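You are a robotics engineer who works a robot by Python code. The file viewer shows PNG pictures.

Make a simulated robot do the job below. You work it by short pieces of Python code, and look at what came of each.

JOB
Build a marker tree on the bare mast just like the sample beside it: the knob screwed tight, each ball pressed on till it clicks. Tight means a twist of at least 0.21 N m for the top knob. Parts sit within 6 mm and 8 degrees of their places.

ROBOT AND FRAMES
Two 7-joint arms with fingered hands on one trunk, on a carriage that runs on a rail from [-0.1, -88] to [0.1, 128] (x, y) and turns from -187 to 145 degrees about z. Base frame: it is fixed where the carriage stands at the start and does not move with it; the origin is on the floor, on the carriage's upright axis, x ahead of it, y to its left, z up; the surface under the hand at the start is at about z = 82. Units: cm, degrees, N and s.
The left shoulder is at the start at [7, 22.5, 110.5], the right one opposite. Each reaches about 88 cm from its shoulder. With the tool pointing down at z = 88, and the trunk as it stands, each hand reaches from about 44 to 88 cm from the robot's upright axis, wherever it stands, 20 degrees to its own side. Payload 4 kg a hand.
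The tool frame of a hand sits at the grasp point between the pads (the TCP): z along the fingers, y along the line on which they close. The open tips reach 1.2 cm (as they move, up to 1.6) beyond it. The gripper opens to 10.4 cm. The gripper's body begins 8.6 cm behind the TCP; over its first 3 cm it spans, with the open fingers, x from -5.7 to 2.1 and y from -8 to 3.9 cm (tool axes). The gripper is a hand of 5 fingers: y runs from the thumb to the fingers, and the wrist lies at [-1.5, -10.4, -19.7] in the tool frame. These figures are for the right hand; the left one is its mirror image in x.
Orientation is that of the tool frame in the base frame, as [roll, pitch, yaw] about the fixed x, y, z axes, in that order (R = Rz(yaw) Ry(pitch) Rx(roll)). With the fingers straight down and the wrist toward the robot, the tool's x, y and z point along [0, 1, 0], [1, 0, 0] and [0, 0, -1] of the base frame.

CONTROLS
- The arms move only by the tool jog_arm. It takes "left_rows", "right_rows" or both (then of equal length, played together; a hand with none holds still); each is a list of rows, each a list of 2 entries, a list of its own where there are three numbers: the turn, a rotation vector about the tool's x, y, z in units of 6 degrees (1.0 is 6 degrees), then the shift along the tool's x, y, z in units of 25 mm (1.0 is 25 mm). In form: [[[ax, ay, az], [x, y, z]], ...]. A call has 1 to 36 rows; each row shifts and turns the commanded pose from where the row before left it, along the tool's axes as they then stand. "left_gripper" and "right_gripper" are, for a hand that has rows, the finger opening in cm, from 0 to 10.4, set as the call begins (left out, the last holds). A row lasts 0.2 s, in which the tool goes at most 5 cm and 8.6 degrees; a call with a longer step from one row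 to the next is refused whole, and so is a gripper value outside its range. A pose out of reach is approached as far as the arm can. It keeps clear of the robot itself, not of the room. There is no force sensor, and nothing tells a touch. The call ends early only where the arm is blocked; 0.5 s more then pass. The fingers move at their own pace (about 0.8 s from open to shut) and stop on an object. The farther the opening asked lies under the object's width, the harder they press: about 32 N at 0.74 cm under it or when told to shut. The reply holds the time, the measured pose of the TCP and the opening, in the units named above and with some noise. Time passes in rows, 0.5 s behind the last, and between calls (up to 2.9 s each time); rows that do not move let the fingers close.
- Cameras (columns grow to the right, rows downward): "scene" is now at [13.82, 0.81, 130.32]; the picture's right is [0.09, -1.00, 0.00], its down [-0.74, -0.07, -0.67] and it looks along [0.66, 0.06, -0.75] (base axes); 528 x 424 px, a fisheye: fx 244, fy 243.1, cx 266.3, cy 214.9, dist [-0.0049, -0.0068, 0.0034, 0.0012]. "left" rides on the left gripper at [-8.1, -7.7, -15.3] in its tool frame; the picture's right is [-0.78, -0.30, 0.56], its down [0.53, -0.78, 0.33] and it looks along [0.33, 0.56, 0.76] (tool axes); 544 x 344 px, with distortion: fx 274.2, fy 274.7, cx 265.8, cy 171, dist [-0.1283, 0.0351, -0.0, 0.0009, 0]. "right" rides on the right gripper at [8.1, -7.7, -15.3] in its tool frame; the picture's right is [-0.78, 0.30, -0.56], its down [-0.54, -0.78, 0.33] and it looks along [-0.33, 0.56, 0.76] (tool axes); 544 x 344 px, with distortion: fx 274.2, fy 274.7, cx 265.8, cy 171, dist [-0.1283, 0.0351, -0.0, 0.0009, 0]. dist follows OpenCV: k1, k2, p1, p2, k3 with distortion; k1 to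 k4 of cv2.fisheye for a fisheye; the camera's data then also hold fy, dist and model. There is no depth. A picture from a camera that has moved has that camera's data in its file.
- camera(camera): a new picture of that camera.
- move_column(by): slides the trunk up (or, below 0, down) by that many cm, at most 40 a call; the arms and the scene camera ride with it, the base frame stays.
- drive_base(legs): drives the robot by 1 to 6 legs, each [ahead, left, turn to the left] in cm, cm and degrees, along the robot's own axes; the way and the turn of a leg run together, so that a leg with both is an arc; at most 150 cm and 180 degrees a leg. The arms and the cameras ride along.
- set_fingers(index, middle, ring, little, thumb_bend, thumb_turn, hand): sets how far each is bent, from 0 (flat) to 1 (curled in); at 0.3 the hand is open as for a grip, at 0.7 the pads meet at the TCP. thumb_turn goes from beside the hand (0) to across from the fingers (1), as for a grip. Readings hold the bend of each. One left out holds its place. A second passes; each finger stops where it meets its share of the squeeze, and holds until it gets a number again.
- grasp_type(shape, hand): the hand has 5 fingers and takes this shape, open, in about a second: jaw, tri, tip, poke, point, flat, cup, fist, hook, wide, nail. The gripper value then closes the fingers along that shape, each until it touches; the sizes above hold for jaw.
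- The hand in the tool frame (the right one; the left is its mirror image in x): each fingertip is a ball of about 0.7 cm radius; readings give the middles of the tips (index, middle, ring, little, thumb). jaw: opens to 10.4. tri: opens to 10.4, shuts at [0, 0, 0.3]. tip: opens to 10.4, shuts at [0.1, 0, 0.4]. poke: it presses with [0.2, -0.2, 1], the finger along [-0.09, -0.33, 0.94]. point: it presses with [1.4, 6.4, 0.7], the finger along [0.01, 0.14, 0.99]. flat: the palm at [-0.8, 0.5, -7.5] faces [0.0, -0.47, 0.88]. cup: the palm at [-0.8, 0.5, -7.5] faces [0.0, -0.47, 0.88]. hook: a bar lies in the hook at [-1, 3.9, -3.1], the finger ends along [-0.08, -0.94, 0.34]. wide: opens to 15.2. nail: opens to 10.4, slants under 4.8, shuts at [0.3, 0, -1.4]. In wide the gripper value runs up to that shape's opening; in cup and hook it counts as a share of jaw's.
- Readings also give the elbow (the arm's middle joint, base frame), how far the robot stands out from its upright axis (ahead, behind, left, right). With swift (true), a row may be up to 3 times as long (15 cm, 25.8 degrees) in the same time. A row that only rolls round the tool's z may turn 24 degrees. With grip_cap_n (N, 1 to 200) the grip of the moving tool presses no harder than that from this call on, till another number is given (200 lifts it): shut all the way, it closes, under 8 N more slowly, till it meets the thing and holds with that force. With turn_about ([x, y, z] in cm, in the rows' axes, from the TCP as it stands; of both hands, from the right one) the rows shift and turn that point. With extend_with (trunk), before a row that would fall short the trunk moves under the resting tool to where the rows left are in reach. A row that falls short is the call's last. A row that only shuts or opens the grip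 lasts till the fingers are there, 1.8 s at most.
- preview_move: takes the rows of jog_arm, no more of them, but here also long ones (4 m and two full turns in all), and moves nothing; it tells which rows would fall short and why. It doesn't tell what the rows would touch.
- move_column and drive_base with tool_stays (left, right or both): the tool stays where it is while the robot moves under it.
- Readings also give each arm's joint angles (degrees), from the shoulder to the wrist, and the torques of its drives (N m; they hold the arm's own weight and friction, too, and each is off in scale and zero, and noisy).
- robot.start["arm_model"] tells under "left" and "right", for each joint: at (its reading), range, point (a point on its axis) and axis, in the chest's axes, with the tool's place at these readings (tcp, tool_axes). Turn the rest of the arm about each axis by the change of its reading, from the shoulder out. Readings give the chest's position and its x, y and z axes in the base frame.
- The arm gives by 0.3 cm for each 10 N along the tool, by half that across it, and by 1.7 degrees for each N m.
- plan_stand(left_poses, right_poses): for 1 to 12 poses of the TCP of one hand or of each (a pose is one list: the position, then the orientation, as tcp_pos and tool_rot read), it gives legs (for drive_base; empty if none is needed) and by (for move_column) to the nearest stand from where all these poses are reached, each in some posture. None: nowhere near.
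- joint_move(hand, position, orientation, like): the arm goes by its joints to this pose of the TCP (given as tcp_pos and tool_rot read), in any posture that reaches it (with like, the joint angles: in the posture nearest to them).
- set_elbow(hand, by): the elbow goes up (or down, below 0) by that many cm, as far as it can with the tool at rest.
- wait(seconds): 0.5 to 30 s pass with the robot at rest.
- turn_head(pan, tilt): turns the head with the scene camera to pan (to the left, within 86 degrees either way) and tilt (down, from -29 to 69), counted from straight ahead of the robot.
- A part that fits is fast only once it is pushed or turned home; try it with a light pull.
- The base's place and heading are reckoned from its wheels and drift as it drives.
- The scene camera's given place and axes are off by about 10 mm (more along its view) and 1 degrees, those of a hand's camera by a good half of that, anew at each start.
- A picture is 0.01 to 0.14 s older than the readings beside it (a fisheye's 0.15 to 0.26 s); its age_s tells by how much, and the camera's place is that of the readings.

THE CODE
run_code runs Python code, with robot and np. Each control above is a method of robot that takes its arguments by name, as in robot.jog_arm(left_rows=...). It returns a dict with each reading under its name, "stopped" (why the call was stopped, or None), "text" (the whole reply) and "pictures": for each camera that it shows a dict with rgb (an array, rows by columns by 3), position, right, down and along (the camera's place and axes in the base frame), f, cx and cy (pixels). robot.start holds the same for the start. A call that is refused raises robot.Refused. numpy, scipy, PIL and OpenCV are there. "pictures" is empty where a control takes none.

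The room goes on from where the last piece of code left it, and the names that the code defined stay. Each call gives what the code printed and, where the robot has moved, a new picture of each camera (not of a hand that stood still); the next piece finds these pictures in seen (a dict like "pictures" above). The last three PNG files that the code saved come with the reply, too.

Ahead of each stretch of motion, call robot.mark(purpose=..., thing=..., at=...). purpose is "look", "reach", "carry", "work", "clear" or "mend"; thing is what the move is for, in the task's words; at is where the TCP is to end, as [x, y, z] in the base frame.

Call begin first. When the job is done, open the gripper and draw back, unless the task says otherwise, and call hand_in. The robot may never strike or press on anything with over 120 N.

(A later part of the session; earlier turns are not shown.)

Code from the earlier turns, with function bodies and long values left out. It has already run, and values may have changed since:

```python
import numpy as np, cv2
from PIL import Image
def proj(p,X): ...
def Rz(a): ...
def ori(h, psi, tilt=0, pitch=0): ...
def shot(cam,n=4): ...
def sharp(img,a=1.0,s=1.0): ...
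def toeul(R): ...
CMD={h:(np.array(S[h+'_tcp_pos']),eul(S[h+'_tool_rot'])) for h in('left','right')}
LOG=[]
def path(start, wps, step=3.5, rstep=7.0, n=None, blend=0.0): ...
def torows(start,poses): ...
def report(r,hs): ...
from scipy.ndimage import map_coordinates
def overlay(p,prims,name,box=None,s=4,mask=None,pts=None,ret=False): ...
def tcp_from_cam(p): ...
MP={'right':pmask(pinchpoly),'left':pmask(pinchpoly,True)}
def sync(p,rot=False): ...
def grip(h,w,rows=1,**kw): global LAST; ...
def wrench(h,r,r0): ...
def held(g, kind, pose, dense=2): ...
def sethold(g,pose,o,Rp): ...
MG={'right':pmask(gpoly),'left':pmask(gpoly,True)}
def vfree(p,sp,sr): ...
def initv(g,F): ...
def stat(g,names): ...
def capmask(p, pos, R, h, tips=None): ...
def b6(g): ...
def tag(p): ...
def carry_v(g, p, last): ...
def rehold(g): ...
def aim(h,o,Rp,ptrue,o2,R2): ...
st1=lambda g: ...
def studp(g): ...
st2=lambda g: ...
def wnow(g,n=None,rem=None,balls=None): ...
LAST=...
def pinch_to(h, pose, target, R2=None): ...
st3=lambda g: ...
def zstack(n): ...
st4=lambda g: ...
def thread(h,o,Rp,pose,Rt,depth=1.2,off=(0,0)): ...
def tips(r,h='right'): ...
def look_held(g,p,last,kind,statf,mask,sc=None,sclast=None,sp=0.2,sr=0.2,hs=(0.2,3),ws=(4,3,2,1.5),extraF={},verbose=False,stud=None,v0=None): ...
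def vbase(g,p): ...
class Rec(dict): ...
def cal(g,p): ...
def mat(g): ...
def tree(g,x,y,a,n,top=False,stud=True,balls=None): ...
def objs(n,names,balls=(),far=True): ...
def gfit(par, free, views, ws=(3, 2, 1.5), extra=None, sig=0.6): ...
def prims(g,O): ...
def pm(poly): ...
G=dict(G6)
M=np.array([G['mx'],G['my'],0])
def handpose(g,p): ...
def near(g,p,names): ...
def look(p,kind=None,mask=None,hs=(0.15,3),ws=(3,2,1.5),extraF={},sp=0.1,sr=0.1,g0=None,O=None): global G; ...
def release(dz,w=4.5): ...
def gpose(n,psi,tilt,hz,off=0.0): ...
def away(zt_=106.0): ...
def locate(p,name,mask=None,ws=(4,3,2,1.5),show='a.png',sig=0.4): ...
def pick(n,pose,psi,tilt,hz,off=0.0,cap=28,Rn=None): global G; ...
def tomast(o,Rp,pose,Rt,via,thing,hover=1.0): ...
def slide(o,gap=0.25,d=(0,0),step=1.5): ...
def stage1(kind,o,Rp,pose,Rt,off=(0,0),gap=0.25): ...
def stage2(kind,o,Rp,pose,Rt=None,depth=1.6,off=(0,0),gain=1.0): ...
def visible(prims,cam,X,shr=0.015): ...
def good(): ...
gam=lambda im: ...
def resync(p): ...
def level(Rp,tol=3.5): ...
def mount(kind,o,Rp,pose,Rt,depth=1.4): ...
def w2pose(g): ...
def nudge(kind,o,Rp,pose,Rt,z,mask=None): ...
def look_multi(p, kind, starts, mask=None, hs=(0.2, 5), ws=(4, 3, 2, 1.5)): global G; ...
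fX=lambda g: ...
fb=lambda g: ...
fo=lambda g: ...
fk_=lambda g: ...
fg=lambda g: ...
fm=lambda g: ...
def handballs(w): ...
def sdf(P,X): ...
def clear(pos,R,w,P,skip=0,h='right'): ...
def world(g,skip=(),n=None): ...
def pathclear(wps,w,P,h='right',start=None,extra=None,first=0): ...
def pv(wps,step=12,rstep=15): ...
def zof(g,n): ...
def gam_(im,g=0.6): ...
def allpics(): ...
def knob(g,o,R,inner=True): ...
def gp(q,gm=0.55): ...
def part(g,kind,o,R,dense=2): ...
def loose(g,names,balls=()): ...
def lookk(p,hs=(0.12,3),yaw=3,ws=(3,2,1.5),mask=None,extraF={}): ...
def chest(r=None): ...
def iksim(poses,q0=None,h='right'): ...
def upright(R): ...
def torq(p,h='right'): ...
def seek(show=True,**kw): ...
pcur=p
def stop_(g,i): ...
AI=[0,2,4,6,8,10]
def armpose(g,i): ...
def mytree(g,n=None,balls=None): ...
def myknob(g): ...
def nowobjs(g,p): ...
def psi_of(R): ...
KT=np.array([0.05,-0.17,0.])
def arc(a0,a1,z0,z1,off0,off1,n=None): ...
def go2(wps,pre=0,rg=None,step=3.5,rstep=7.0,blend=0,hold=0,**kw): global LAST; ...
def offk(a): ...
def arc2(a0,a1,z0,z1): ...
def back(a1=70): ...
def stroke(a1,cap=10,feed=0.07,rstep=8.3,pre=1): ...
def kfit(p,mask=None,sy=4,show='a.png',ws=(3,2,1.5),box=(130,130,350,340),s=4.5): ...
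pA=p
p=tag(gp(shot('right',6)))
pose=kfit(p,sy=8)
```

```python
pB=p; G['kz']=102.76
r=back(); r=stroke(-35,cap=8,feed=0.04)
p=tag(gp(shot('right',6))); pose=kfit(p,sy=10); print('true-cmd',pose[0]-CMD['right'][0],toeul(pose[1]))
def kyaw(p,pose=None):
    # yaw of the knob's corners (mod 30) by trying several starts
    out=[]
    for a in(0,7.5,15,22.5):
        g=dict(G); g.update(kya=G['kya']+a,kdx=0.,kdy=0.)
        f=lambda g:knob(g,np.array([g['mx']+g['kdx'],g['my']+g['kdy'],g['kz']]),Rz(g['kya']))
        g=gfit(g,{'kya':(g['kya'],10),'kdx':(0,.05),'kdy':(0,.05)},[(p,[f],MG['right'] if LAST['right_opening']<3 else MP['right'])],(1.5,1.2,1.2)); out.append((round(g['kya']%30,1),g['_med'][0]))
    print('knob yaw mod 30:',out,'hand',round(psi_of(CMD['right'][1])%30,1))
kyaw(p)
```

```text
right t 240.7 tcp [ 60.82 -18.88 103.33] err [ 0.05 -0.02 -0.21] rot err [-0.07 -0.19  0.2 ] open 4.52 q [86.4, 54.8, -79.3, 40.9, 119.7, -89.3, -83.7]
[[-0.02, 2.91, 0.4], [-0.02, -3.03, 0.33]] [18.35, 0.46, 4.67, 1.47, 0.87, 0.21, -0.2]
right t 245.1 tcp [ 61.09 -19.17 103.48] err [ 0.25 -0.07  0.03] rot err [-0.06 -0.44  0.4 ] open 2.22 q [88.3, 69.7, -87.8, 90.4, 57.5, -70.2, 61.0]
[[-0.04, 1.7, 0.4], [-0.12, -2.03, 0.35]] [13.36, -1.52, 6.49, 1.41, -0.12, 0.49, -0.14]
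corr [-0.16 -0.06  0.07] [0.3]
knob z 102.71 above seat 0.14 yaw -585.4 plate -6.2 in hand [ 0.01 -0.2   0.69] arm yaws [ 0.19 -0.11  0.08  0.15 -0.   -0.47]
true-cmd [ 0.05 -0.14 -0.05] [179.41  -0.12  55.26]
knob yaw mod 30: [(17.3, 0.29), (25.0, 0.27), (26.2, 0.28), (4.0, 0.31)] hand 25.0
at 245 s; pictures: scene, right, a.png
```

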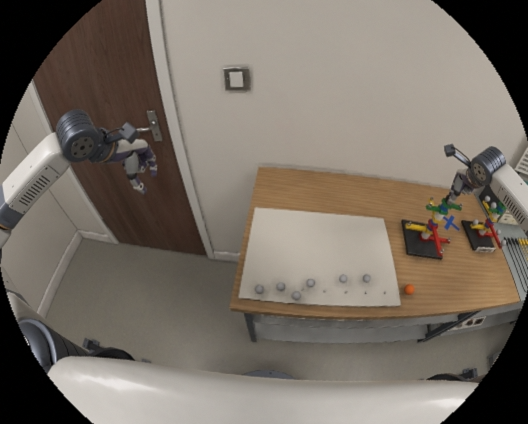

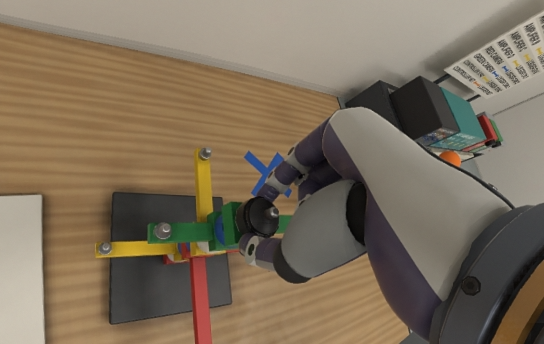

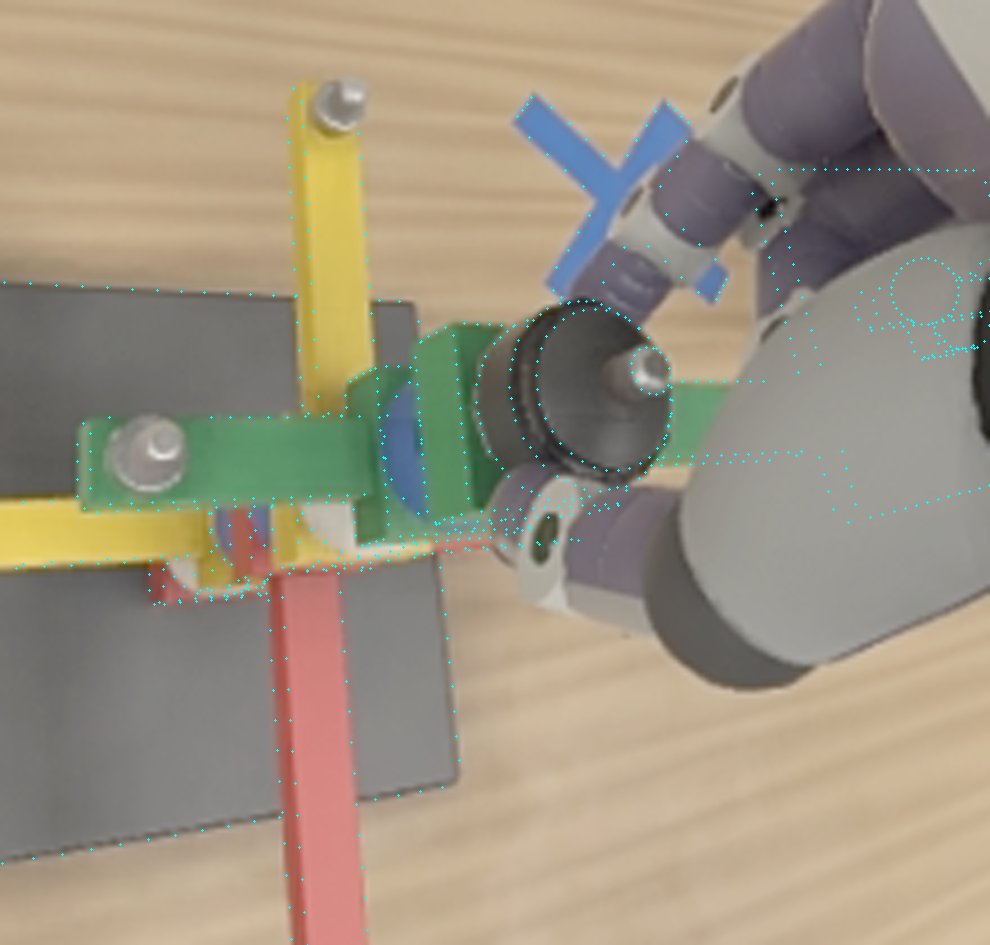

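```python
pC=p
def kphase(p,kz=None,plot=None):
    pc=cal(G,p); kz=G['kz'] if kz is None else kz; img=p['rgb'].astype(np.float32); c=np.array([G['mx'],G['my'],kz]); d=pc['position']-c; b=np.degrees(np.arctan2(d[1],d[0]))
    res=[]; rows=[]
    for zz,rng in((0,(-72,22)),(G['k1'],(25,90)),(G['k1'],(-150,-95))):
        a=np.radians(b+np.arange(rng[0],rng[1],1.5)); rr=np.arange(1.25,1.72,0.01)
        X=c+[0,0,zz]+np.stack([np.cos(a),np.sin(a),0*a],1)[:,None]*rr[None,:,None]; uv=proj(pc,X.reshape(-1,3)).reshape(len(a),len(rr),2)
        I=np.stack([map_coordinates(img[...,k],[uv[...,1],uv[...,0]],order=3) for k in range(3)],-1); rows.append(I.transpose(1,0,2)[::-1])
        g=np.linalg.norm(I[:,6:]-I[:,:-6],axis=2); g=np.maximum(g-0.55*g.max(1,keepdims=True),0); e=(g*rr[3:-3]).sum(1)/g.sum(1)
        t=np.linspace(-1,1,len(a)); A=np.stack([t*0+1,t,t*t,np.cos(12*a),np.sin(12*a)],1); w=np.ones(len(a))
        for _ in range(6):
            x=np.linalg.lstsq(A*w[:,None],e*w,rcond=None)[0]; r_=e-A@x; w=1/np.sqrt(1+(r_/0.015)**2)
        res.append((round(np.degrees(np.arctan2(x[4],x[3]))/12%30,1),round(np.hypot(x[3],x[4]),3),round(np.median(np.abs(r_)),3)))
    print('corner heading mod 30 (amp, noise):',res,'hand',round(psi_of(tcp_from_cam(p)[1])%30,1))
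    return np.hstack(rows)
ims=[kphase(q,z) for q,z in((pcur,102.98),(pA,102.81),(pB,102.77),(pC,102.71))]
Image.fromarray(cv2.resize(np.clip(np.vstack(ims),0,255).astype(np.uint8),None,fx=6,fy=4,interpolation=cv2.INTER_CUBIC)).save('a.png')
tl=[cv2.resize(sharp(q['rgb'],0.5)[188:244,228:284],None,fx=9,fy=9,interpolation=cv2.INTER_CUBIC) for q in(pcur,pA,pB,pC)]
Image.fromarray(np.vstack([np.hstack(tl[:2]),np.hstack(tl[2:])])).save('b.png')
```

```text
corner heading mod 30 (amp, noise): [(np.float64(28.3), np.float64(0.02), np.float64(0.008)), (np.float64(28.4), np.float64(0.089), np.float64(0.029)), (np.float64(14.9), np.float64(0.033), np.float64(0.024))] hand 10.2
corner heading mod 30 (amp, noise): [(np.float64(2.4), np.float64(0.021), np.float64(0.012)), (np.float64(17.7), np.float64(0.005), np.float64(0.009)), (np.float64(14.3), np.float64(0.036), np.float64(0.009))] hand 10.0
corner heading mod 30 (amp, noise): [(np.float64(3.6), np.float64(0.016), np.float64(0.01)), (np.float64(11.1), np.float64(0.019), np.float64(0.008)), (np.float64(28.8), np.float64(0.038), np.float64(0.014))] hand 10.2
corner heading mod 30 (amp, noise): [(np.float64(20.9), np.float64(0.01), np.float64(0.011)), (np.float64(28.2), np.float64(0.014), np.float64(0.005)), (np.float64(27.8), np.float64(0.019), np.float64(0.016))] hand 25.3
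at 245 s; pictures: a.png, b.png
```

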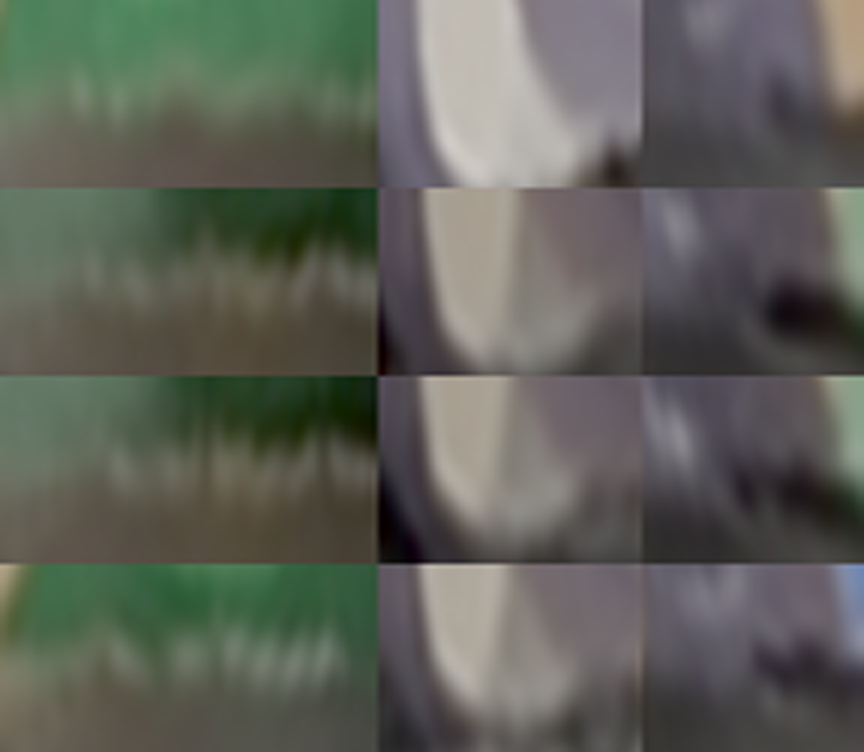

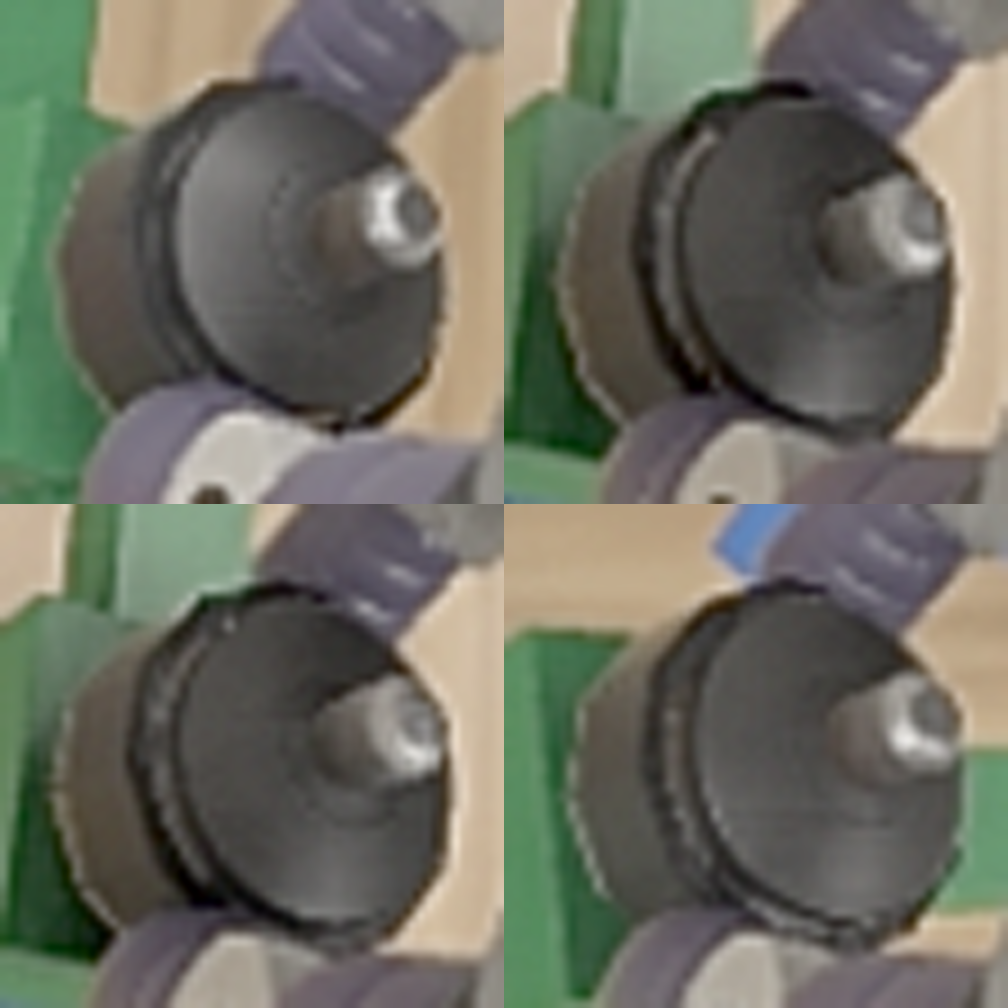

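```python
def cont(a1,feed=0.0,rstep=8.3,**kw):
    a0=psi_of(CMD['right'][1]); z0=CMD['right'][0][2]
    r=go2(arc2(a0,a1,z0,z0-feed-0.07*abs(a0-a1)/180),rstep=rstep,**kw); print(tips(r),r['right_joint torques']); G['kya']+=a1-a0; return r
def kcheck():
    p=tag(gp(shot('right',8))); pose=kfit(p,sy=8); print('true-cmd',pose[0]-CMD['right'][0],toeul(pose[1])); kphase(p); return p,pose
r=cont(-110)
p,pose=kcheck()
```

```text
right t 247.5 tcp [ 60.61 -19.13 103.29] err [-0.02 -0.01 -0.13] rot err [ 0.06 -0.13  0.3 ] open 2.26 q [89.0, 47.0, -87.7, 64.0, 57.3, -112.0, 120.1]
[[-0.04, 1.7, 0.4], [0.06, -2.1, 0.24]] [18.24, -1.71, 5.57, 1.38, 0.06, 0.11, -0.19]
corr [-0.02  0.05  0.02] [0.29]
knob z 102.71 above seat 0.14 yaw -652.6 plate -5.7 in hand [ 0.05 -0.09  0.67] arm yaws [-0.01 -0.4  -0.15 -0.23 -0.28  0.8 ]
true-cmd [ 0.04 -0.05 -0.04] [179.85  -0.17 -19.58]
corner heading mod 30 (amp, noise): [(np.float64(7.0), np.float64(0.016), np.float64(0.011)), (np.float64(10.6), np.float64(0.035), np.float64(0.011)), (np.float64(29.9), np.float64(0.023), np.float64(0.019))] hand 10.1
at 247 s; pictures: scene, right, a.png
```

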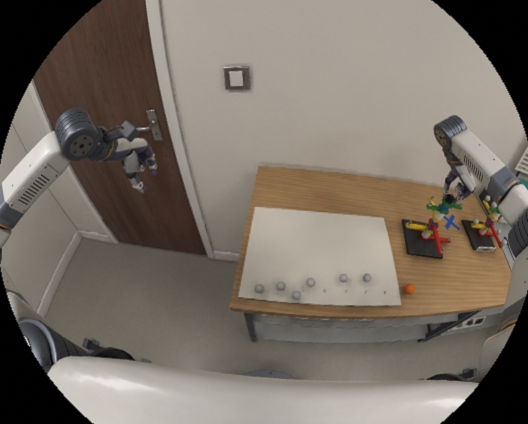

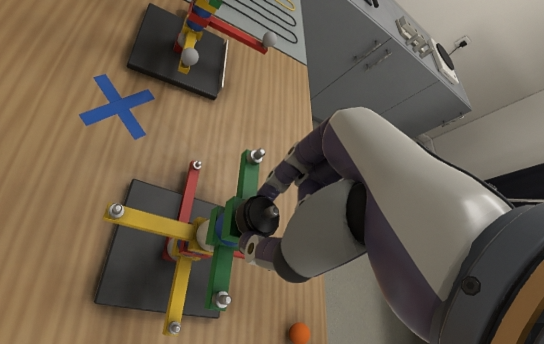

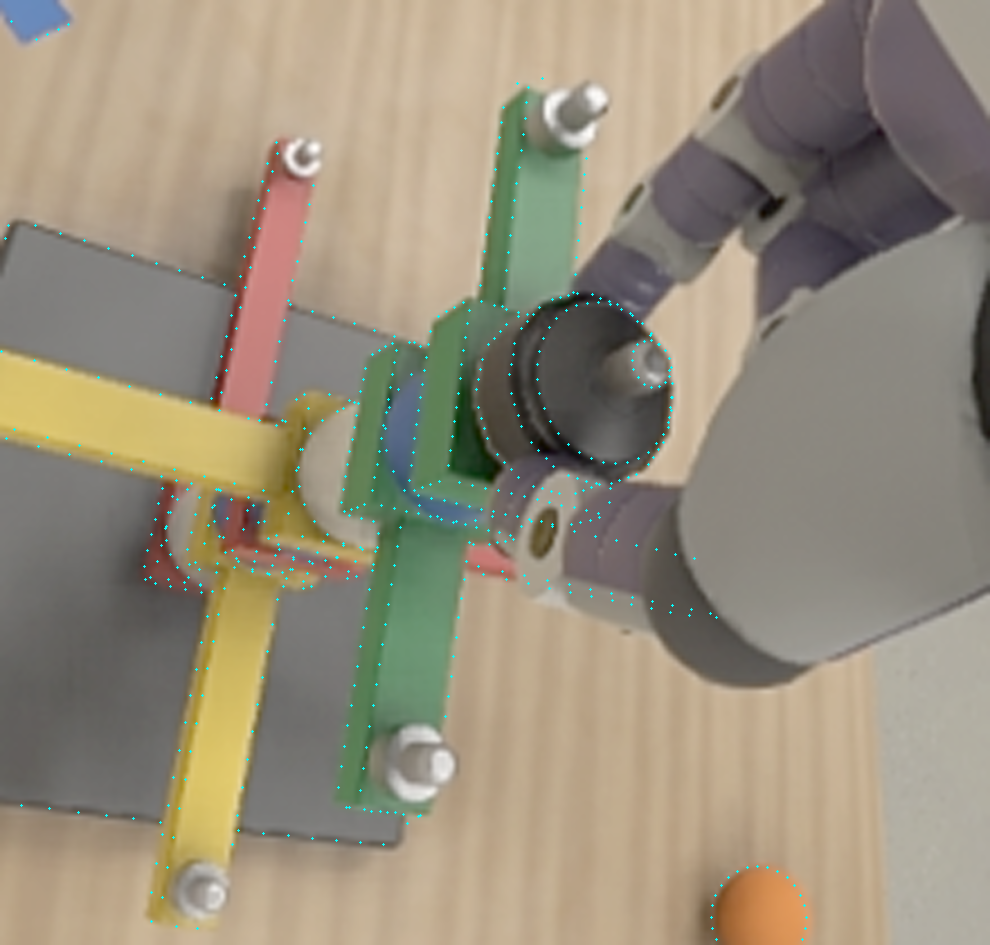

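```python
def back(a1=70,dz=0.95):
    a0=psi_of(CMD['right'][1]); z0=CMD['right'][0][2]; z1=G['kz']+dz
    r=go2(arc2(a0,a1,(z0+2*z1)/3,z1),pre=1,rg=4.3,rstep=14,swift=True); print(tips(r),r['right_joint torques']); return r
r=back(); r=stroke(-35,cap=8,feed=0.0)
p,pose=kcheck()
```

```text
right t 251.7 tcp [ 60.89 -18.83 103.8 ] err [0.12 0.03 0.14] rot err [-0.03 -0.09  0.5 ] open 4.39 q [85.4, 54.5, -77.7, 40.6, 118.7, -89.6, -83.8]
[[-0.02, 2.84, 0.38], [0.01, -2.91, 0.24]] [18.52, 1.63, 4.62, 1.63, 0.9, 0.26, -0.16]
right t 256.5 tcp [ 60.92 -19.21 103.61] err [ 0.08 -0.11 -0.  ] rot err [ 0.29 -0.45 -0.  ] open 2.14 q [89.3, 69.6, -88.6, 90.2, 58.0, -70.3, 61.2]
[[0.01, 1.63, 0.32], [-0.02, -2.16, 0.32]] [13.98, -1.55, 6.83, 1.34, -0.2, 0.51, -0.14]
corr [-0.05 -0.05  0.02] [0.27]
knob z 102.66 above seat 0.09 yaw -756.7 plate -6.2 in hand [-0.   -0.26  0.93] arm yaws [ 0.01 -0.07  0.13  0.07 -0.01 -0.48]
true-cmd [ 0.11 -0.16 -0.02] [179.6   -0.5   54.91]
corner heading mod 30 (amp, noise): [(np.float64(27.7), np.float64(0.016), np.float64(0.01)), (np.float64(15.9), np.float64(0.063), np.float64(0.033)), (np.float64(20.4), np.float64(0.044), np.float64(0.01))] hand 24.9
at 257 s; pictures: scene, right, a.png
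```

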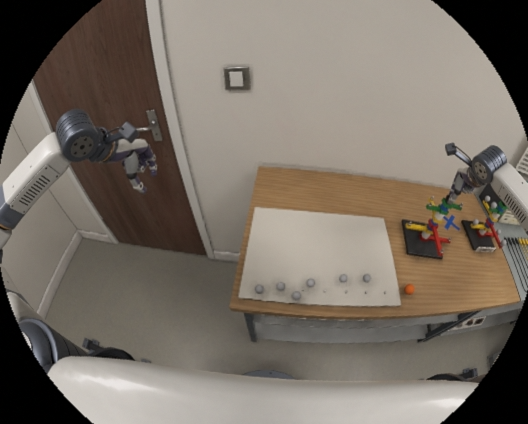

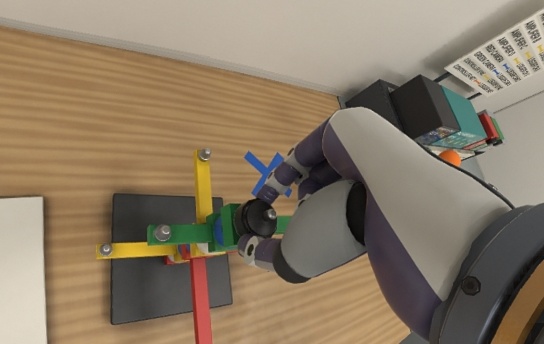

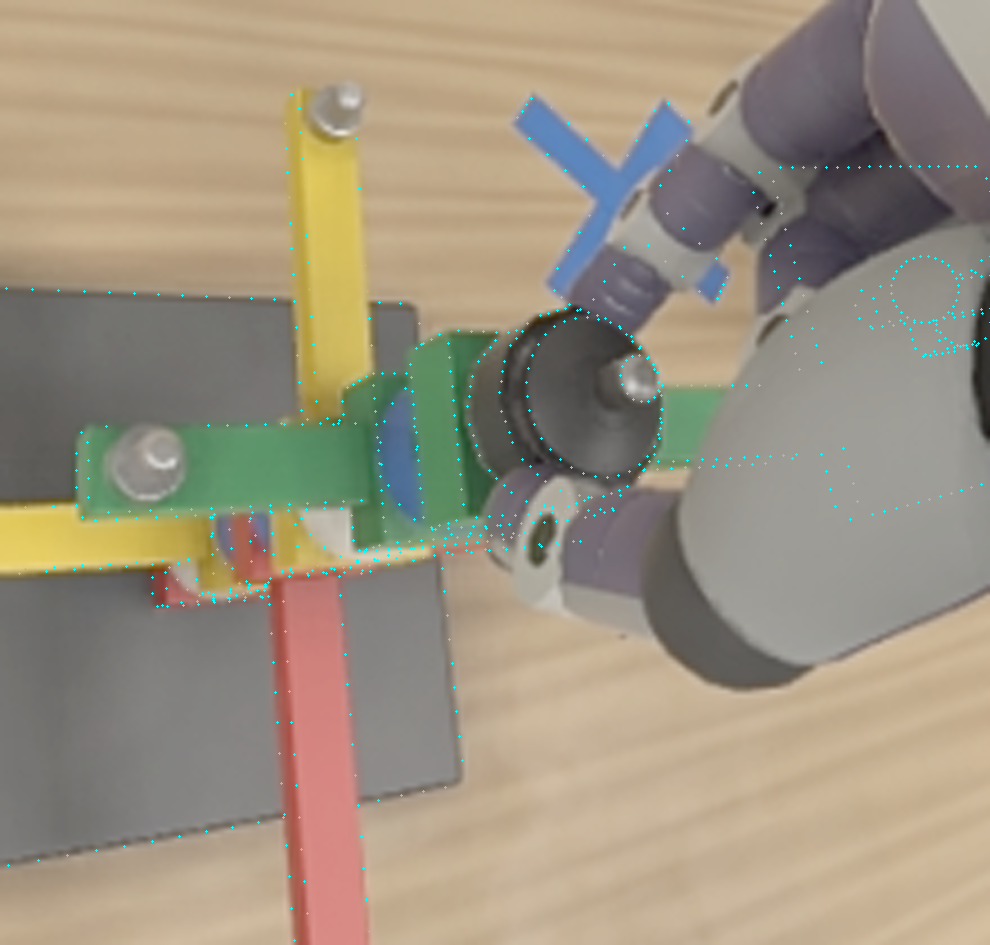

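```python
r=cont(-110)
p,pose=kcheck()
```

```text
right t 259.0 tcp [ 60.75 -19.25 103.57] err [ 0.12 -0.13 -0.02] rot err [-0.35 -0.09  0.1 ] open 2.14 q [89.3, 47.0, -88.2, 64.2, 57.4, -112.1, 120.5]
[[-0.01, 1.68, 0.44], [0.02, -2.04, 0.31]] [19.27, -2.55, 5.6, 1.25, 0.1, -0.01, -0.23]
corr [ 0.05  0.12 -0.14] [0.28]
knob z 102.63 above seat 0.06 yaw -831.9 plate -5.9 in hand [ 0.03 -0.16  0.94] arm yaws [ 0.06 -0.19 -0.13 -0.11 -0.27  0.83]
true-cmd [ 0.03 -0.12 -0.01] [179.55  -0.18 -19.92]
corner heading mod 30 (amp, noise): [(np.float64(5.9), np.float64(0.011), np.float64(0.008)), (np.float64(18.1), np.float64(0.015), np.float64(0.006)), (np.float64(5.0), np.float64(0.033), np.float64(0.014))] hand 10.0
at 259 s; pictures: scene, right, a.png
```

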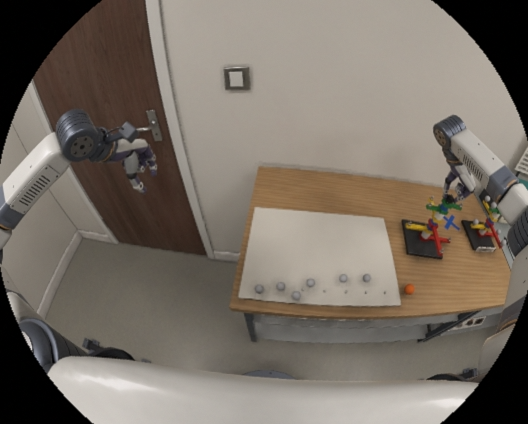

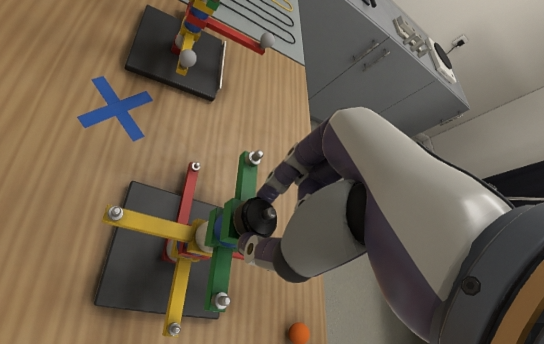

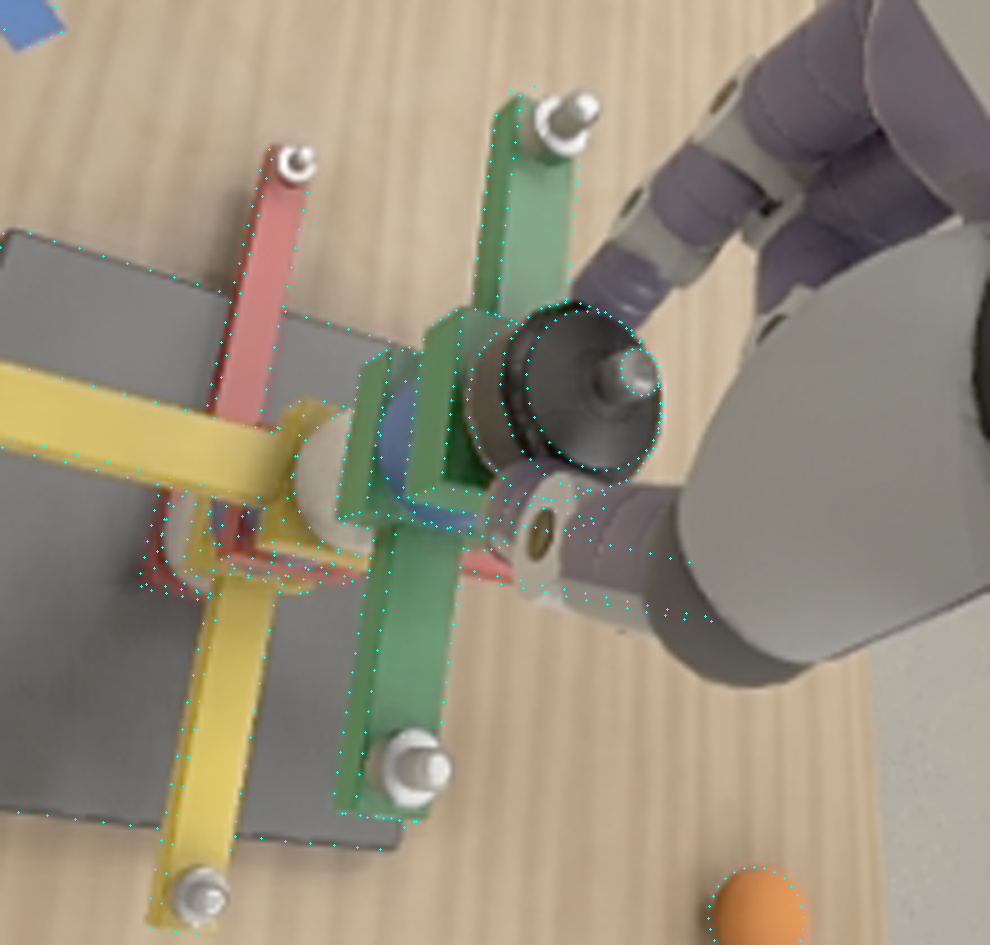

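```python
r=back(dz=0.92); r=stroke(25,cap=10,feed=0.0)
p,pose=kcheck()
for a in(-20,-65,-110):
    if LAST['right_joint torques'][6]>-0.08: break
    r=cont(a); p,pose=kcheck()
```

```text
right t 263.2 tcp [ 60.88 -18.92 103.58] err [ 0.11 -0.06  0.03] rot err [ 0.41 -0.04  0.1 ] open 4.37 q [85.4, 54.3, -78.0, 40.0, 119.2, -89.6, -84.0]
[[-0.03, 2.95, 0.44], [0.0, -3.03, 0.28]] [18.62, 0.54, 4.55, 1.52, 0.88, 0.16, -0.17]
right t 266.2 tcp [ 61.14 -19.03 103.64] err [ 0.27 -0.08  0.11] rot err [ 0.27 -0.1  -0.  ] open 2.02 q [85.4, 70.5, -83.0, 73.1, 103.8, -58.2, -26.9]
[[-0.01, 1.39, 0.44], [-0.11, -2.29, 0.32]] [14.76, 0.21, 6.27, 1.88, 0.96, 0.57, -0.04]
corr [-0.05  0.04  0.09] [0.24]
knob z 102.68 above seat 0.10 yaw -877.3 plate -6.0 in hand [ 0.02 -0.42  0.85] arm yaws [ 0.52 -0.26  0.05 -0.17  0.49 -0.17]
true-cmd [ 0.26 -0.   -0.01] [179.72  -0.19 115.03]
corner heading mod 30 (amp, noise): [(np.float64(22.1), np.float64(0.032), np.float64(0.024)), (np.float64(16.3), np.float64(0.086), np.float64(0.044)), (np.float64(21.4), np.float64(0.049), np.float64(0.009))] hand 25.0
at 266 s; pictures: scene, right, a.png
```

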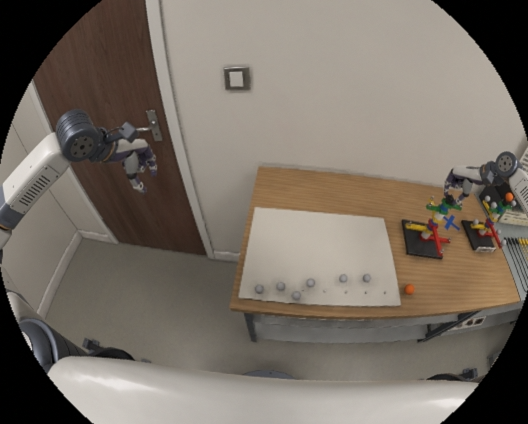

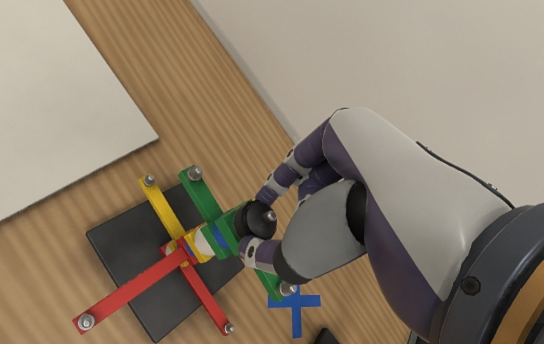

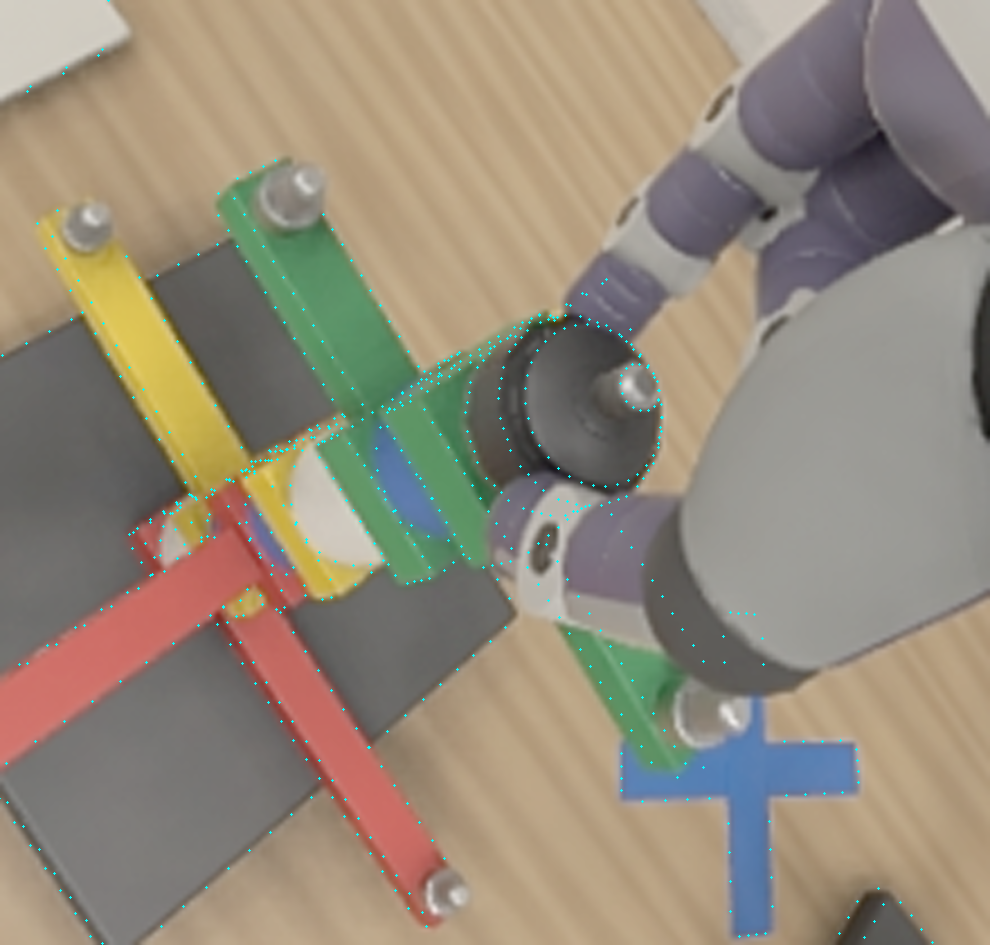

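```python
r=cont(-20); p,pose=kcheck()
```

```text
right t 268.0 tcp [ 61.07 -19.16 103.52] err [ 0.2 -0.1  0. ] rot err [ 0.09 -0.35 -0.1 ] open 2.11 q [89.9, 72.1, -89.6, 89.2, 65.4, -61.2, 43.6]
[[0.05, 1.48, 0.4], [0.03, -2.25, 0.21]] [13.56, -2.71, 6.53, 2.36, 0.45, 0.73, -0.05]
corr [-0.09 -0.1  -0.01] [0.24]
knob z 102.60 above seat 0.03 yaw -919.8 plate -6.1 in hand [ 0.02 -0.34  0.86] arm yaws [ 0.57 -0.25  0.23  0.11  0.12 -0.03]
true-cmd [ 0.18 -0.19 -0.05] [179.44  -0.19  69.91]
corner heading mod 30 (amp, noise): [(np.float64(9.2), np.float64(0.025), np.float64(0.012)), (np.float64(0.3), np.float64(0.07), np.float64(0.02)), (np.float64(9.8), np.float64(0.034), np.float64(0.014))] hand 9.9
at 268 s; pictures: scene, right, a.png
```

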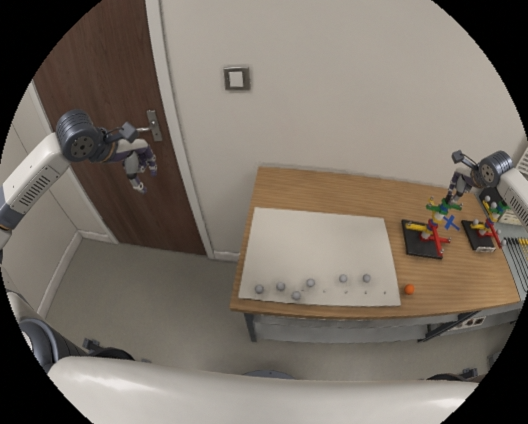

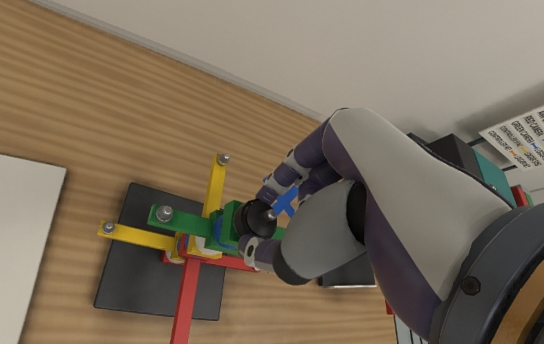

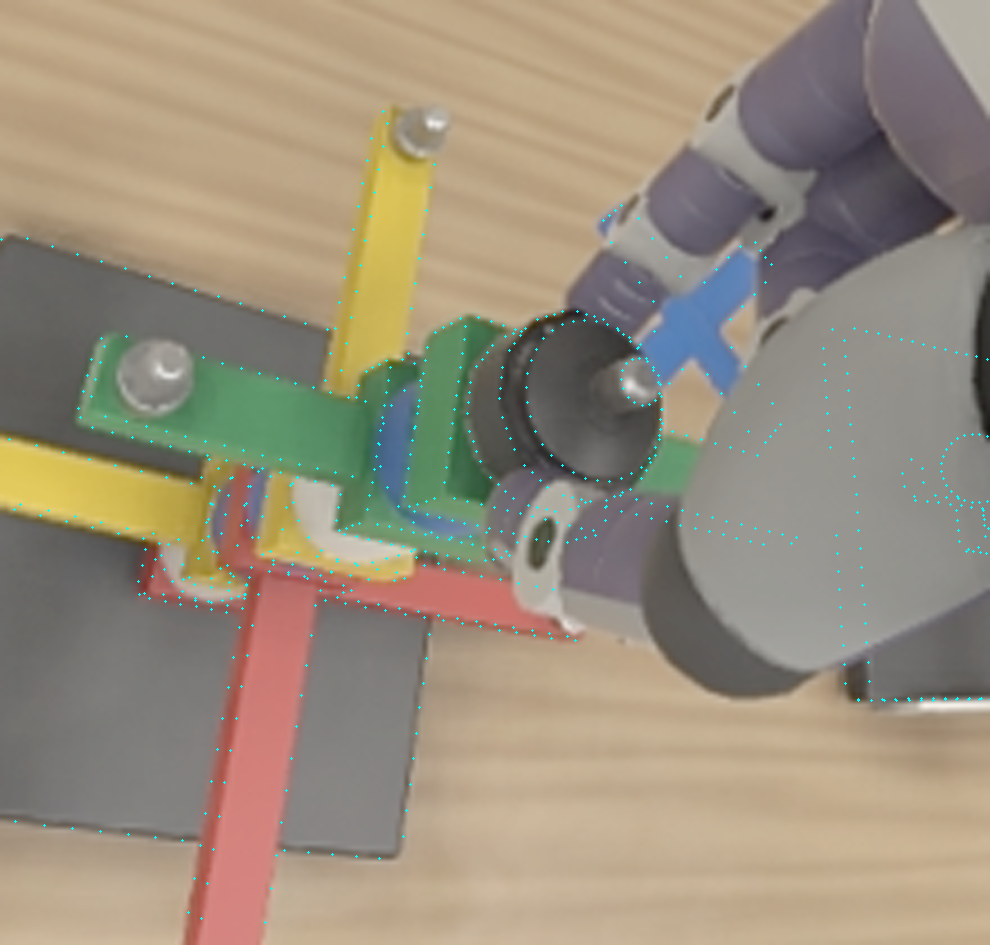

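```python
def offk(a): return np.array([np.interp(a,[-110,-20,25,70],[0.02,0.11,0.18,0.10]),np.interp(a,[-110,-20,25,70],[-0.12,-0.16,-0.06,-0.08])])
r=cont(-65); p,pose=kcheck()
```

```text
right t 269.9 tcp [ 60.86 -19.31 103.61] err [ 0.15 -0.16  0.11] rot err [ 0.04 -0.31 -0.1 ] open 2.11 q [91.1, 61.6, -91.1, 85.8, 53.4, -89.2, 89.6]
[[0.01, 1.59, 0.38], [0.18, -2.23, 0.36]] [15.28, -2.97, 6.43, 1.99, 0.36, 0.32, -0.13]
corr [-0.06  0.13  0.05] [0.25]
knob z 102.61 above seat 0.04 yaw -967.6 plate -5.9 in hand [ 0.05 -0.23  0.91] arm yaws [ 0.36 -0.16  0.08  0.03 -0.28  0.42]
true-cmd [ 0.09 -0.19  0.02] [179.74  -0.28  25.03]
corner heading mod 30 (amp, noise): [(np.float64(17.0), np.float64(0.03), np.float64(0.017)), (np.float64(18.7), np.float64(0.026), np.float64(0.02)), (np.float64(16.1), np.float64(0.029), np.float64(0.018))] hand 24.8
at 270 s; pictures: scene, right, a.png
```

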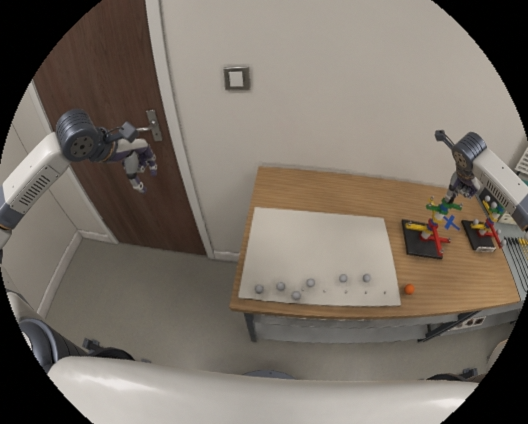

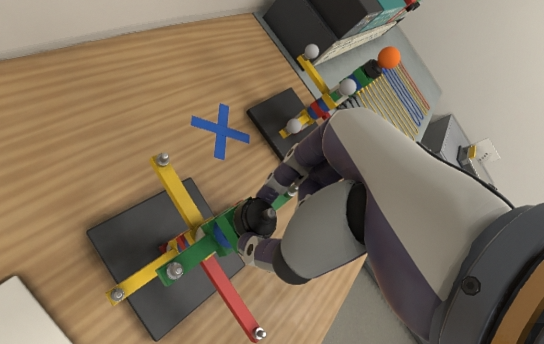

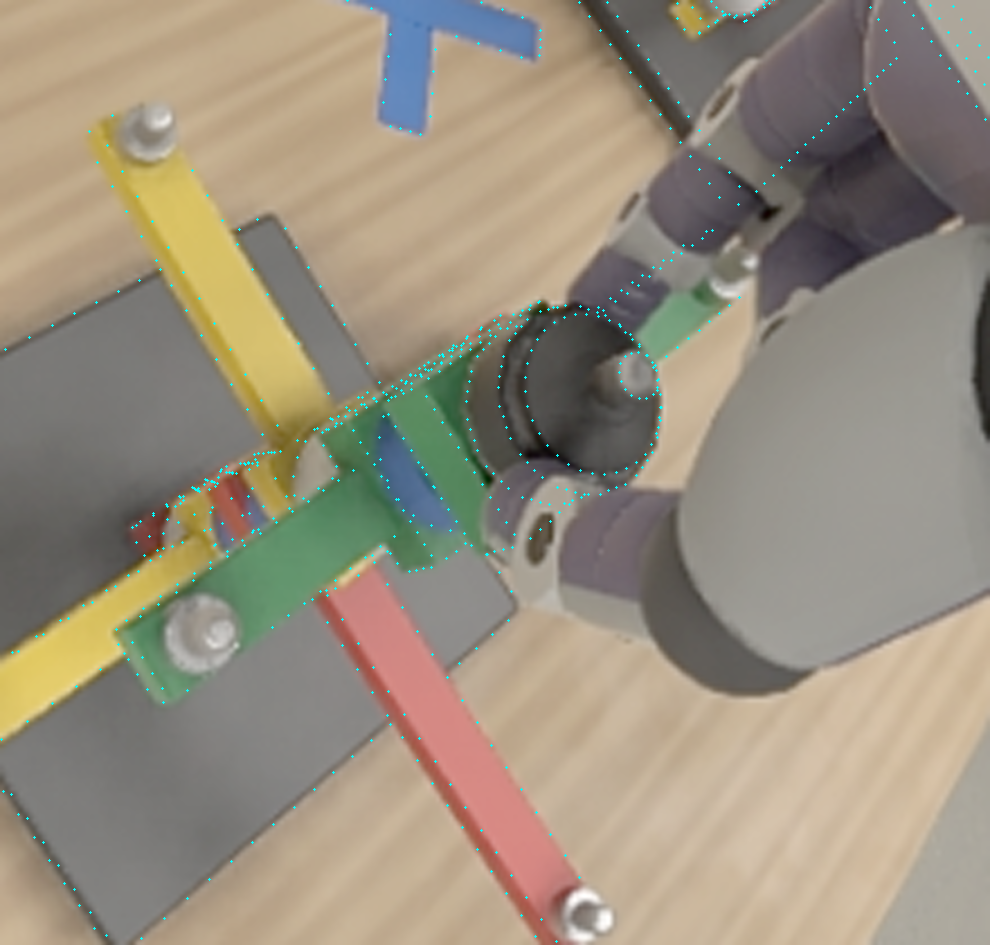

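```python
r=cont(-110); p,pose=kcheck()
```

```text
right t 271.6 tcp [ 60.6  -19.32 103.6 ] err [-0.02 -0.19  0.12] rot err [-0.01 -0.32  0.  ] open 2.08 q [90.4, 47.2, -89.9, 64.2, 58.8, -111.5, 120.9]
[[0.01, 1.59, 0.38], [0.18, -2.08, 0.31]] [19.68, -2.48, 5.79, 1.44, -0.18, 0.29, -0.17]
corr [0.1  0.11 0.01] [0.29]
knob z 102.57 above seat -0.00 yaw -1013.4 plate -5.9 in hand [ 0.07 -0.21  0.91] arm yaws [ 0.13 -0.22 -0.11 -0.12 -0.26  0.54]
true-cmd [-0.01 -0.14 -0.  ] [179.81  -0.32 -19.85]
corner heading mod 30 (amp, noise): [(np.float64(3.3), np.float64(0.009), np.float64(0.015)), (np.float64(28.4), np.float64(0.012), np.float64(0.009)), (np.float64(28.5), np.float64(0.043), np.float64(0.021))] hand 10.0
at 272 s; pictures: scene, right, a.png
```

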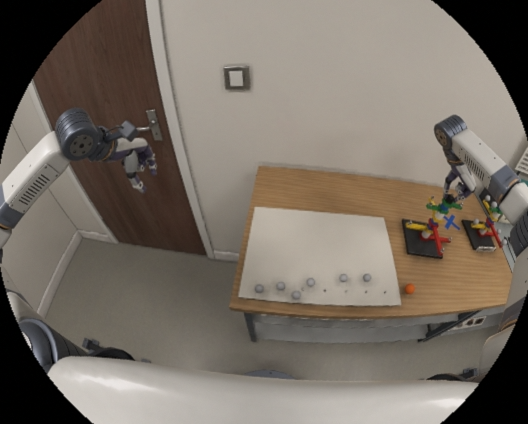

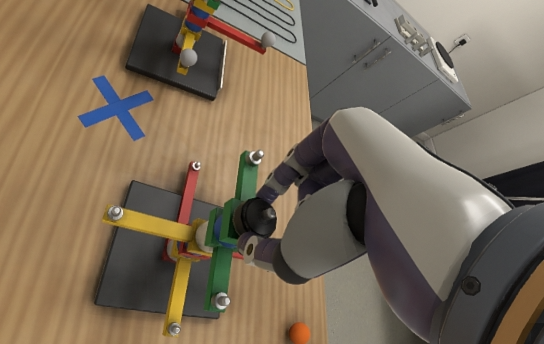

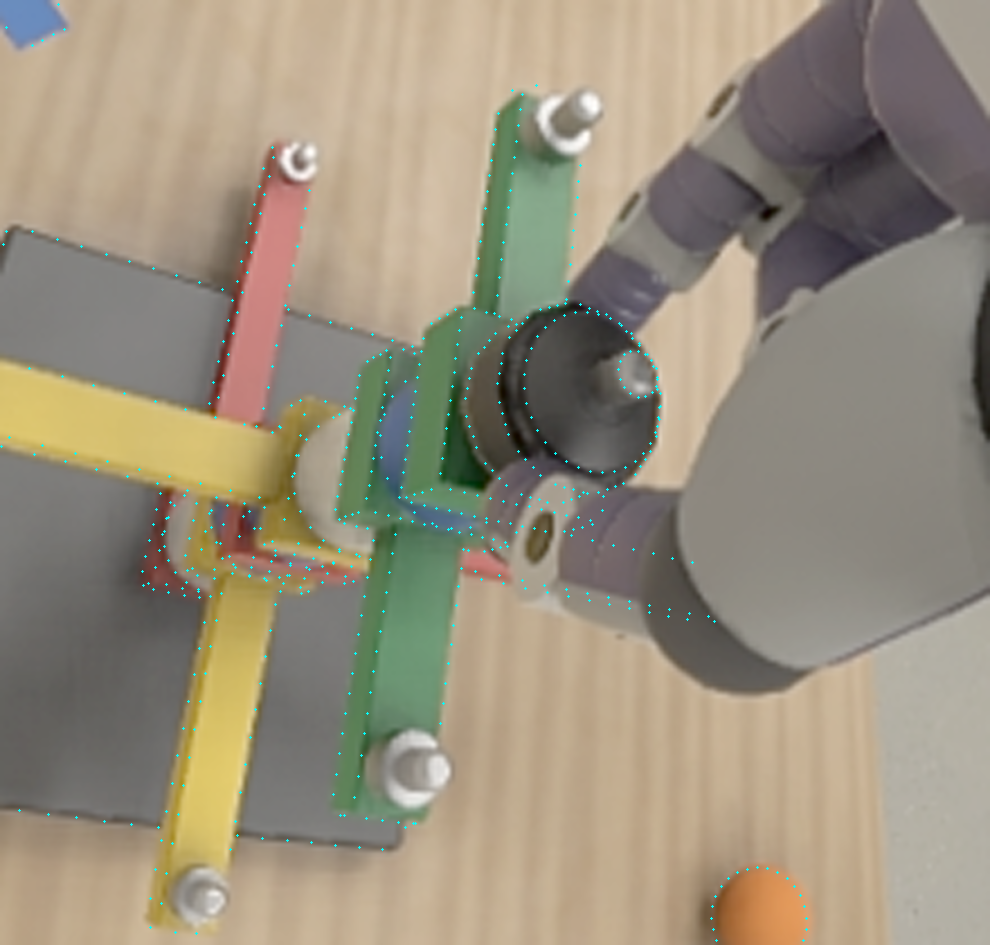

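```python
r=back(dz=0.90); r=stroke(25,cap=14,feed=0.0)
p,pose=kcheck()
```

```text
right t 275.7 tcp [ 60.93 -18.77 103.49] err [0.18 0.12 0.02] rot err [-0.01 -0.32  0.2 ] open 4.4 q [85.4, 54.8, -78.2, 41.1, 119.0, -89.0, -83.7]
[[-0.11, 2.87, 0.44], [0.01, -3.0, 0.27]] [18.58, 0.57, 4.71, 1.3, 0.9, 0.2, -0.18]
right t 278.9 tcp [ 61.13 -18.87 103.67] err [0.39 0.16 0.22] rot err [ 0.27 -0.1   0.3 ] open 1.96 q [87.5, 70.8, -86.2, 73.2, 105.3, -57.1, -27.6]
[[0.06, 1.47, 0.38], [-0.07, -2.14, 0.25]] [14.11, 1.08, 6.07, 1.53, 0.74, 0.12, -0.12]
corr [ 0.06 -0.03  0.02] [0.24]
knob z 102.58 above seat 0.01 yaw -1054.1 plate -6.1 in hand [ 0.01 -0.35  0.98] arm yaws [ 0.55 -0.22  0.11 -0.41  0.53 -0.54]
true-cmd [0.32 0.05 0.12] [179.52  -0.1  115.23]
corner heading mod 30 (amp, noise): [(np.float64(20.1), np.float64(0.045), np.float64(0.019)), (np.float64(20.0), np.float64(0.121), np.float64(0.032)), (np.float64(22.0), np.float64(0.043), np.float64(0.014))] hand 25.2
at 279 s; pictures: scene, right, a.png
```

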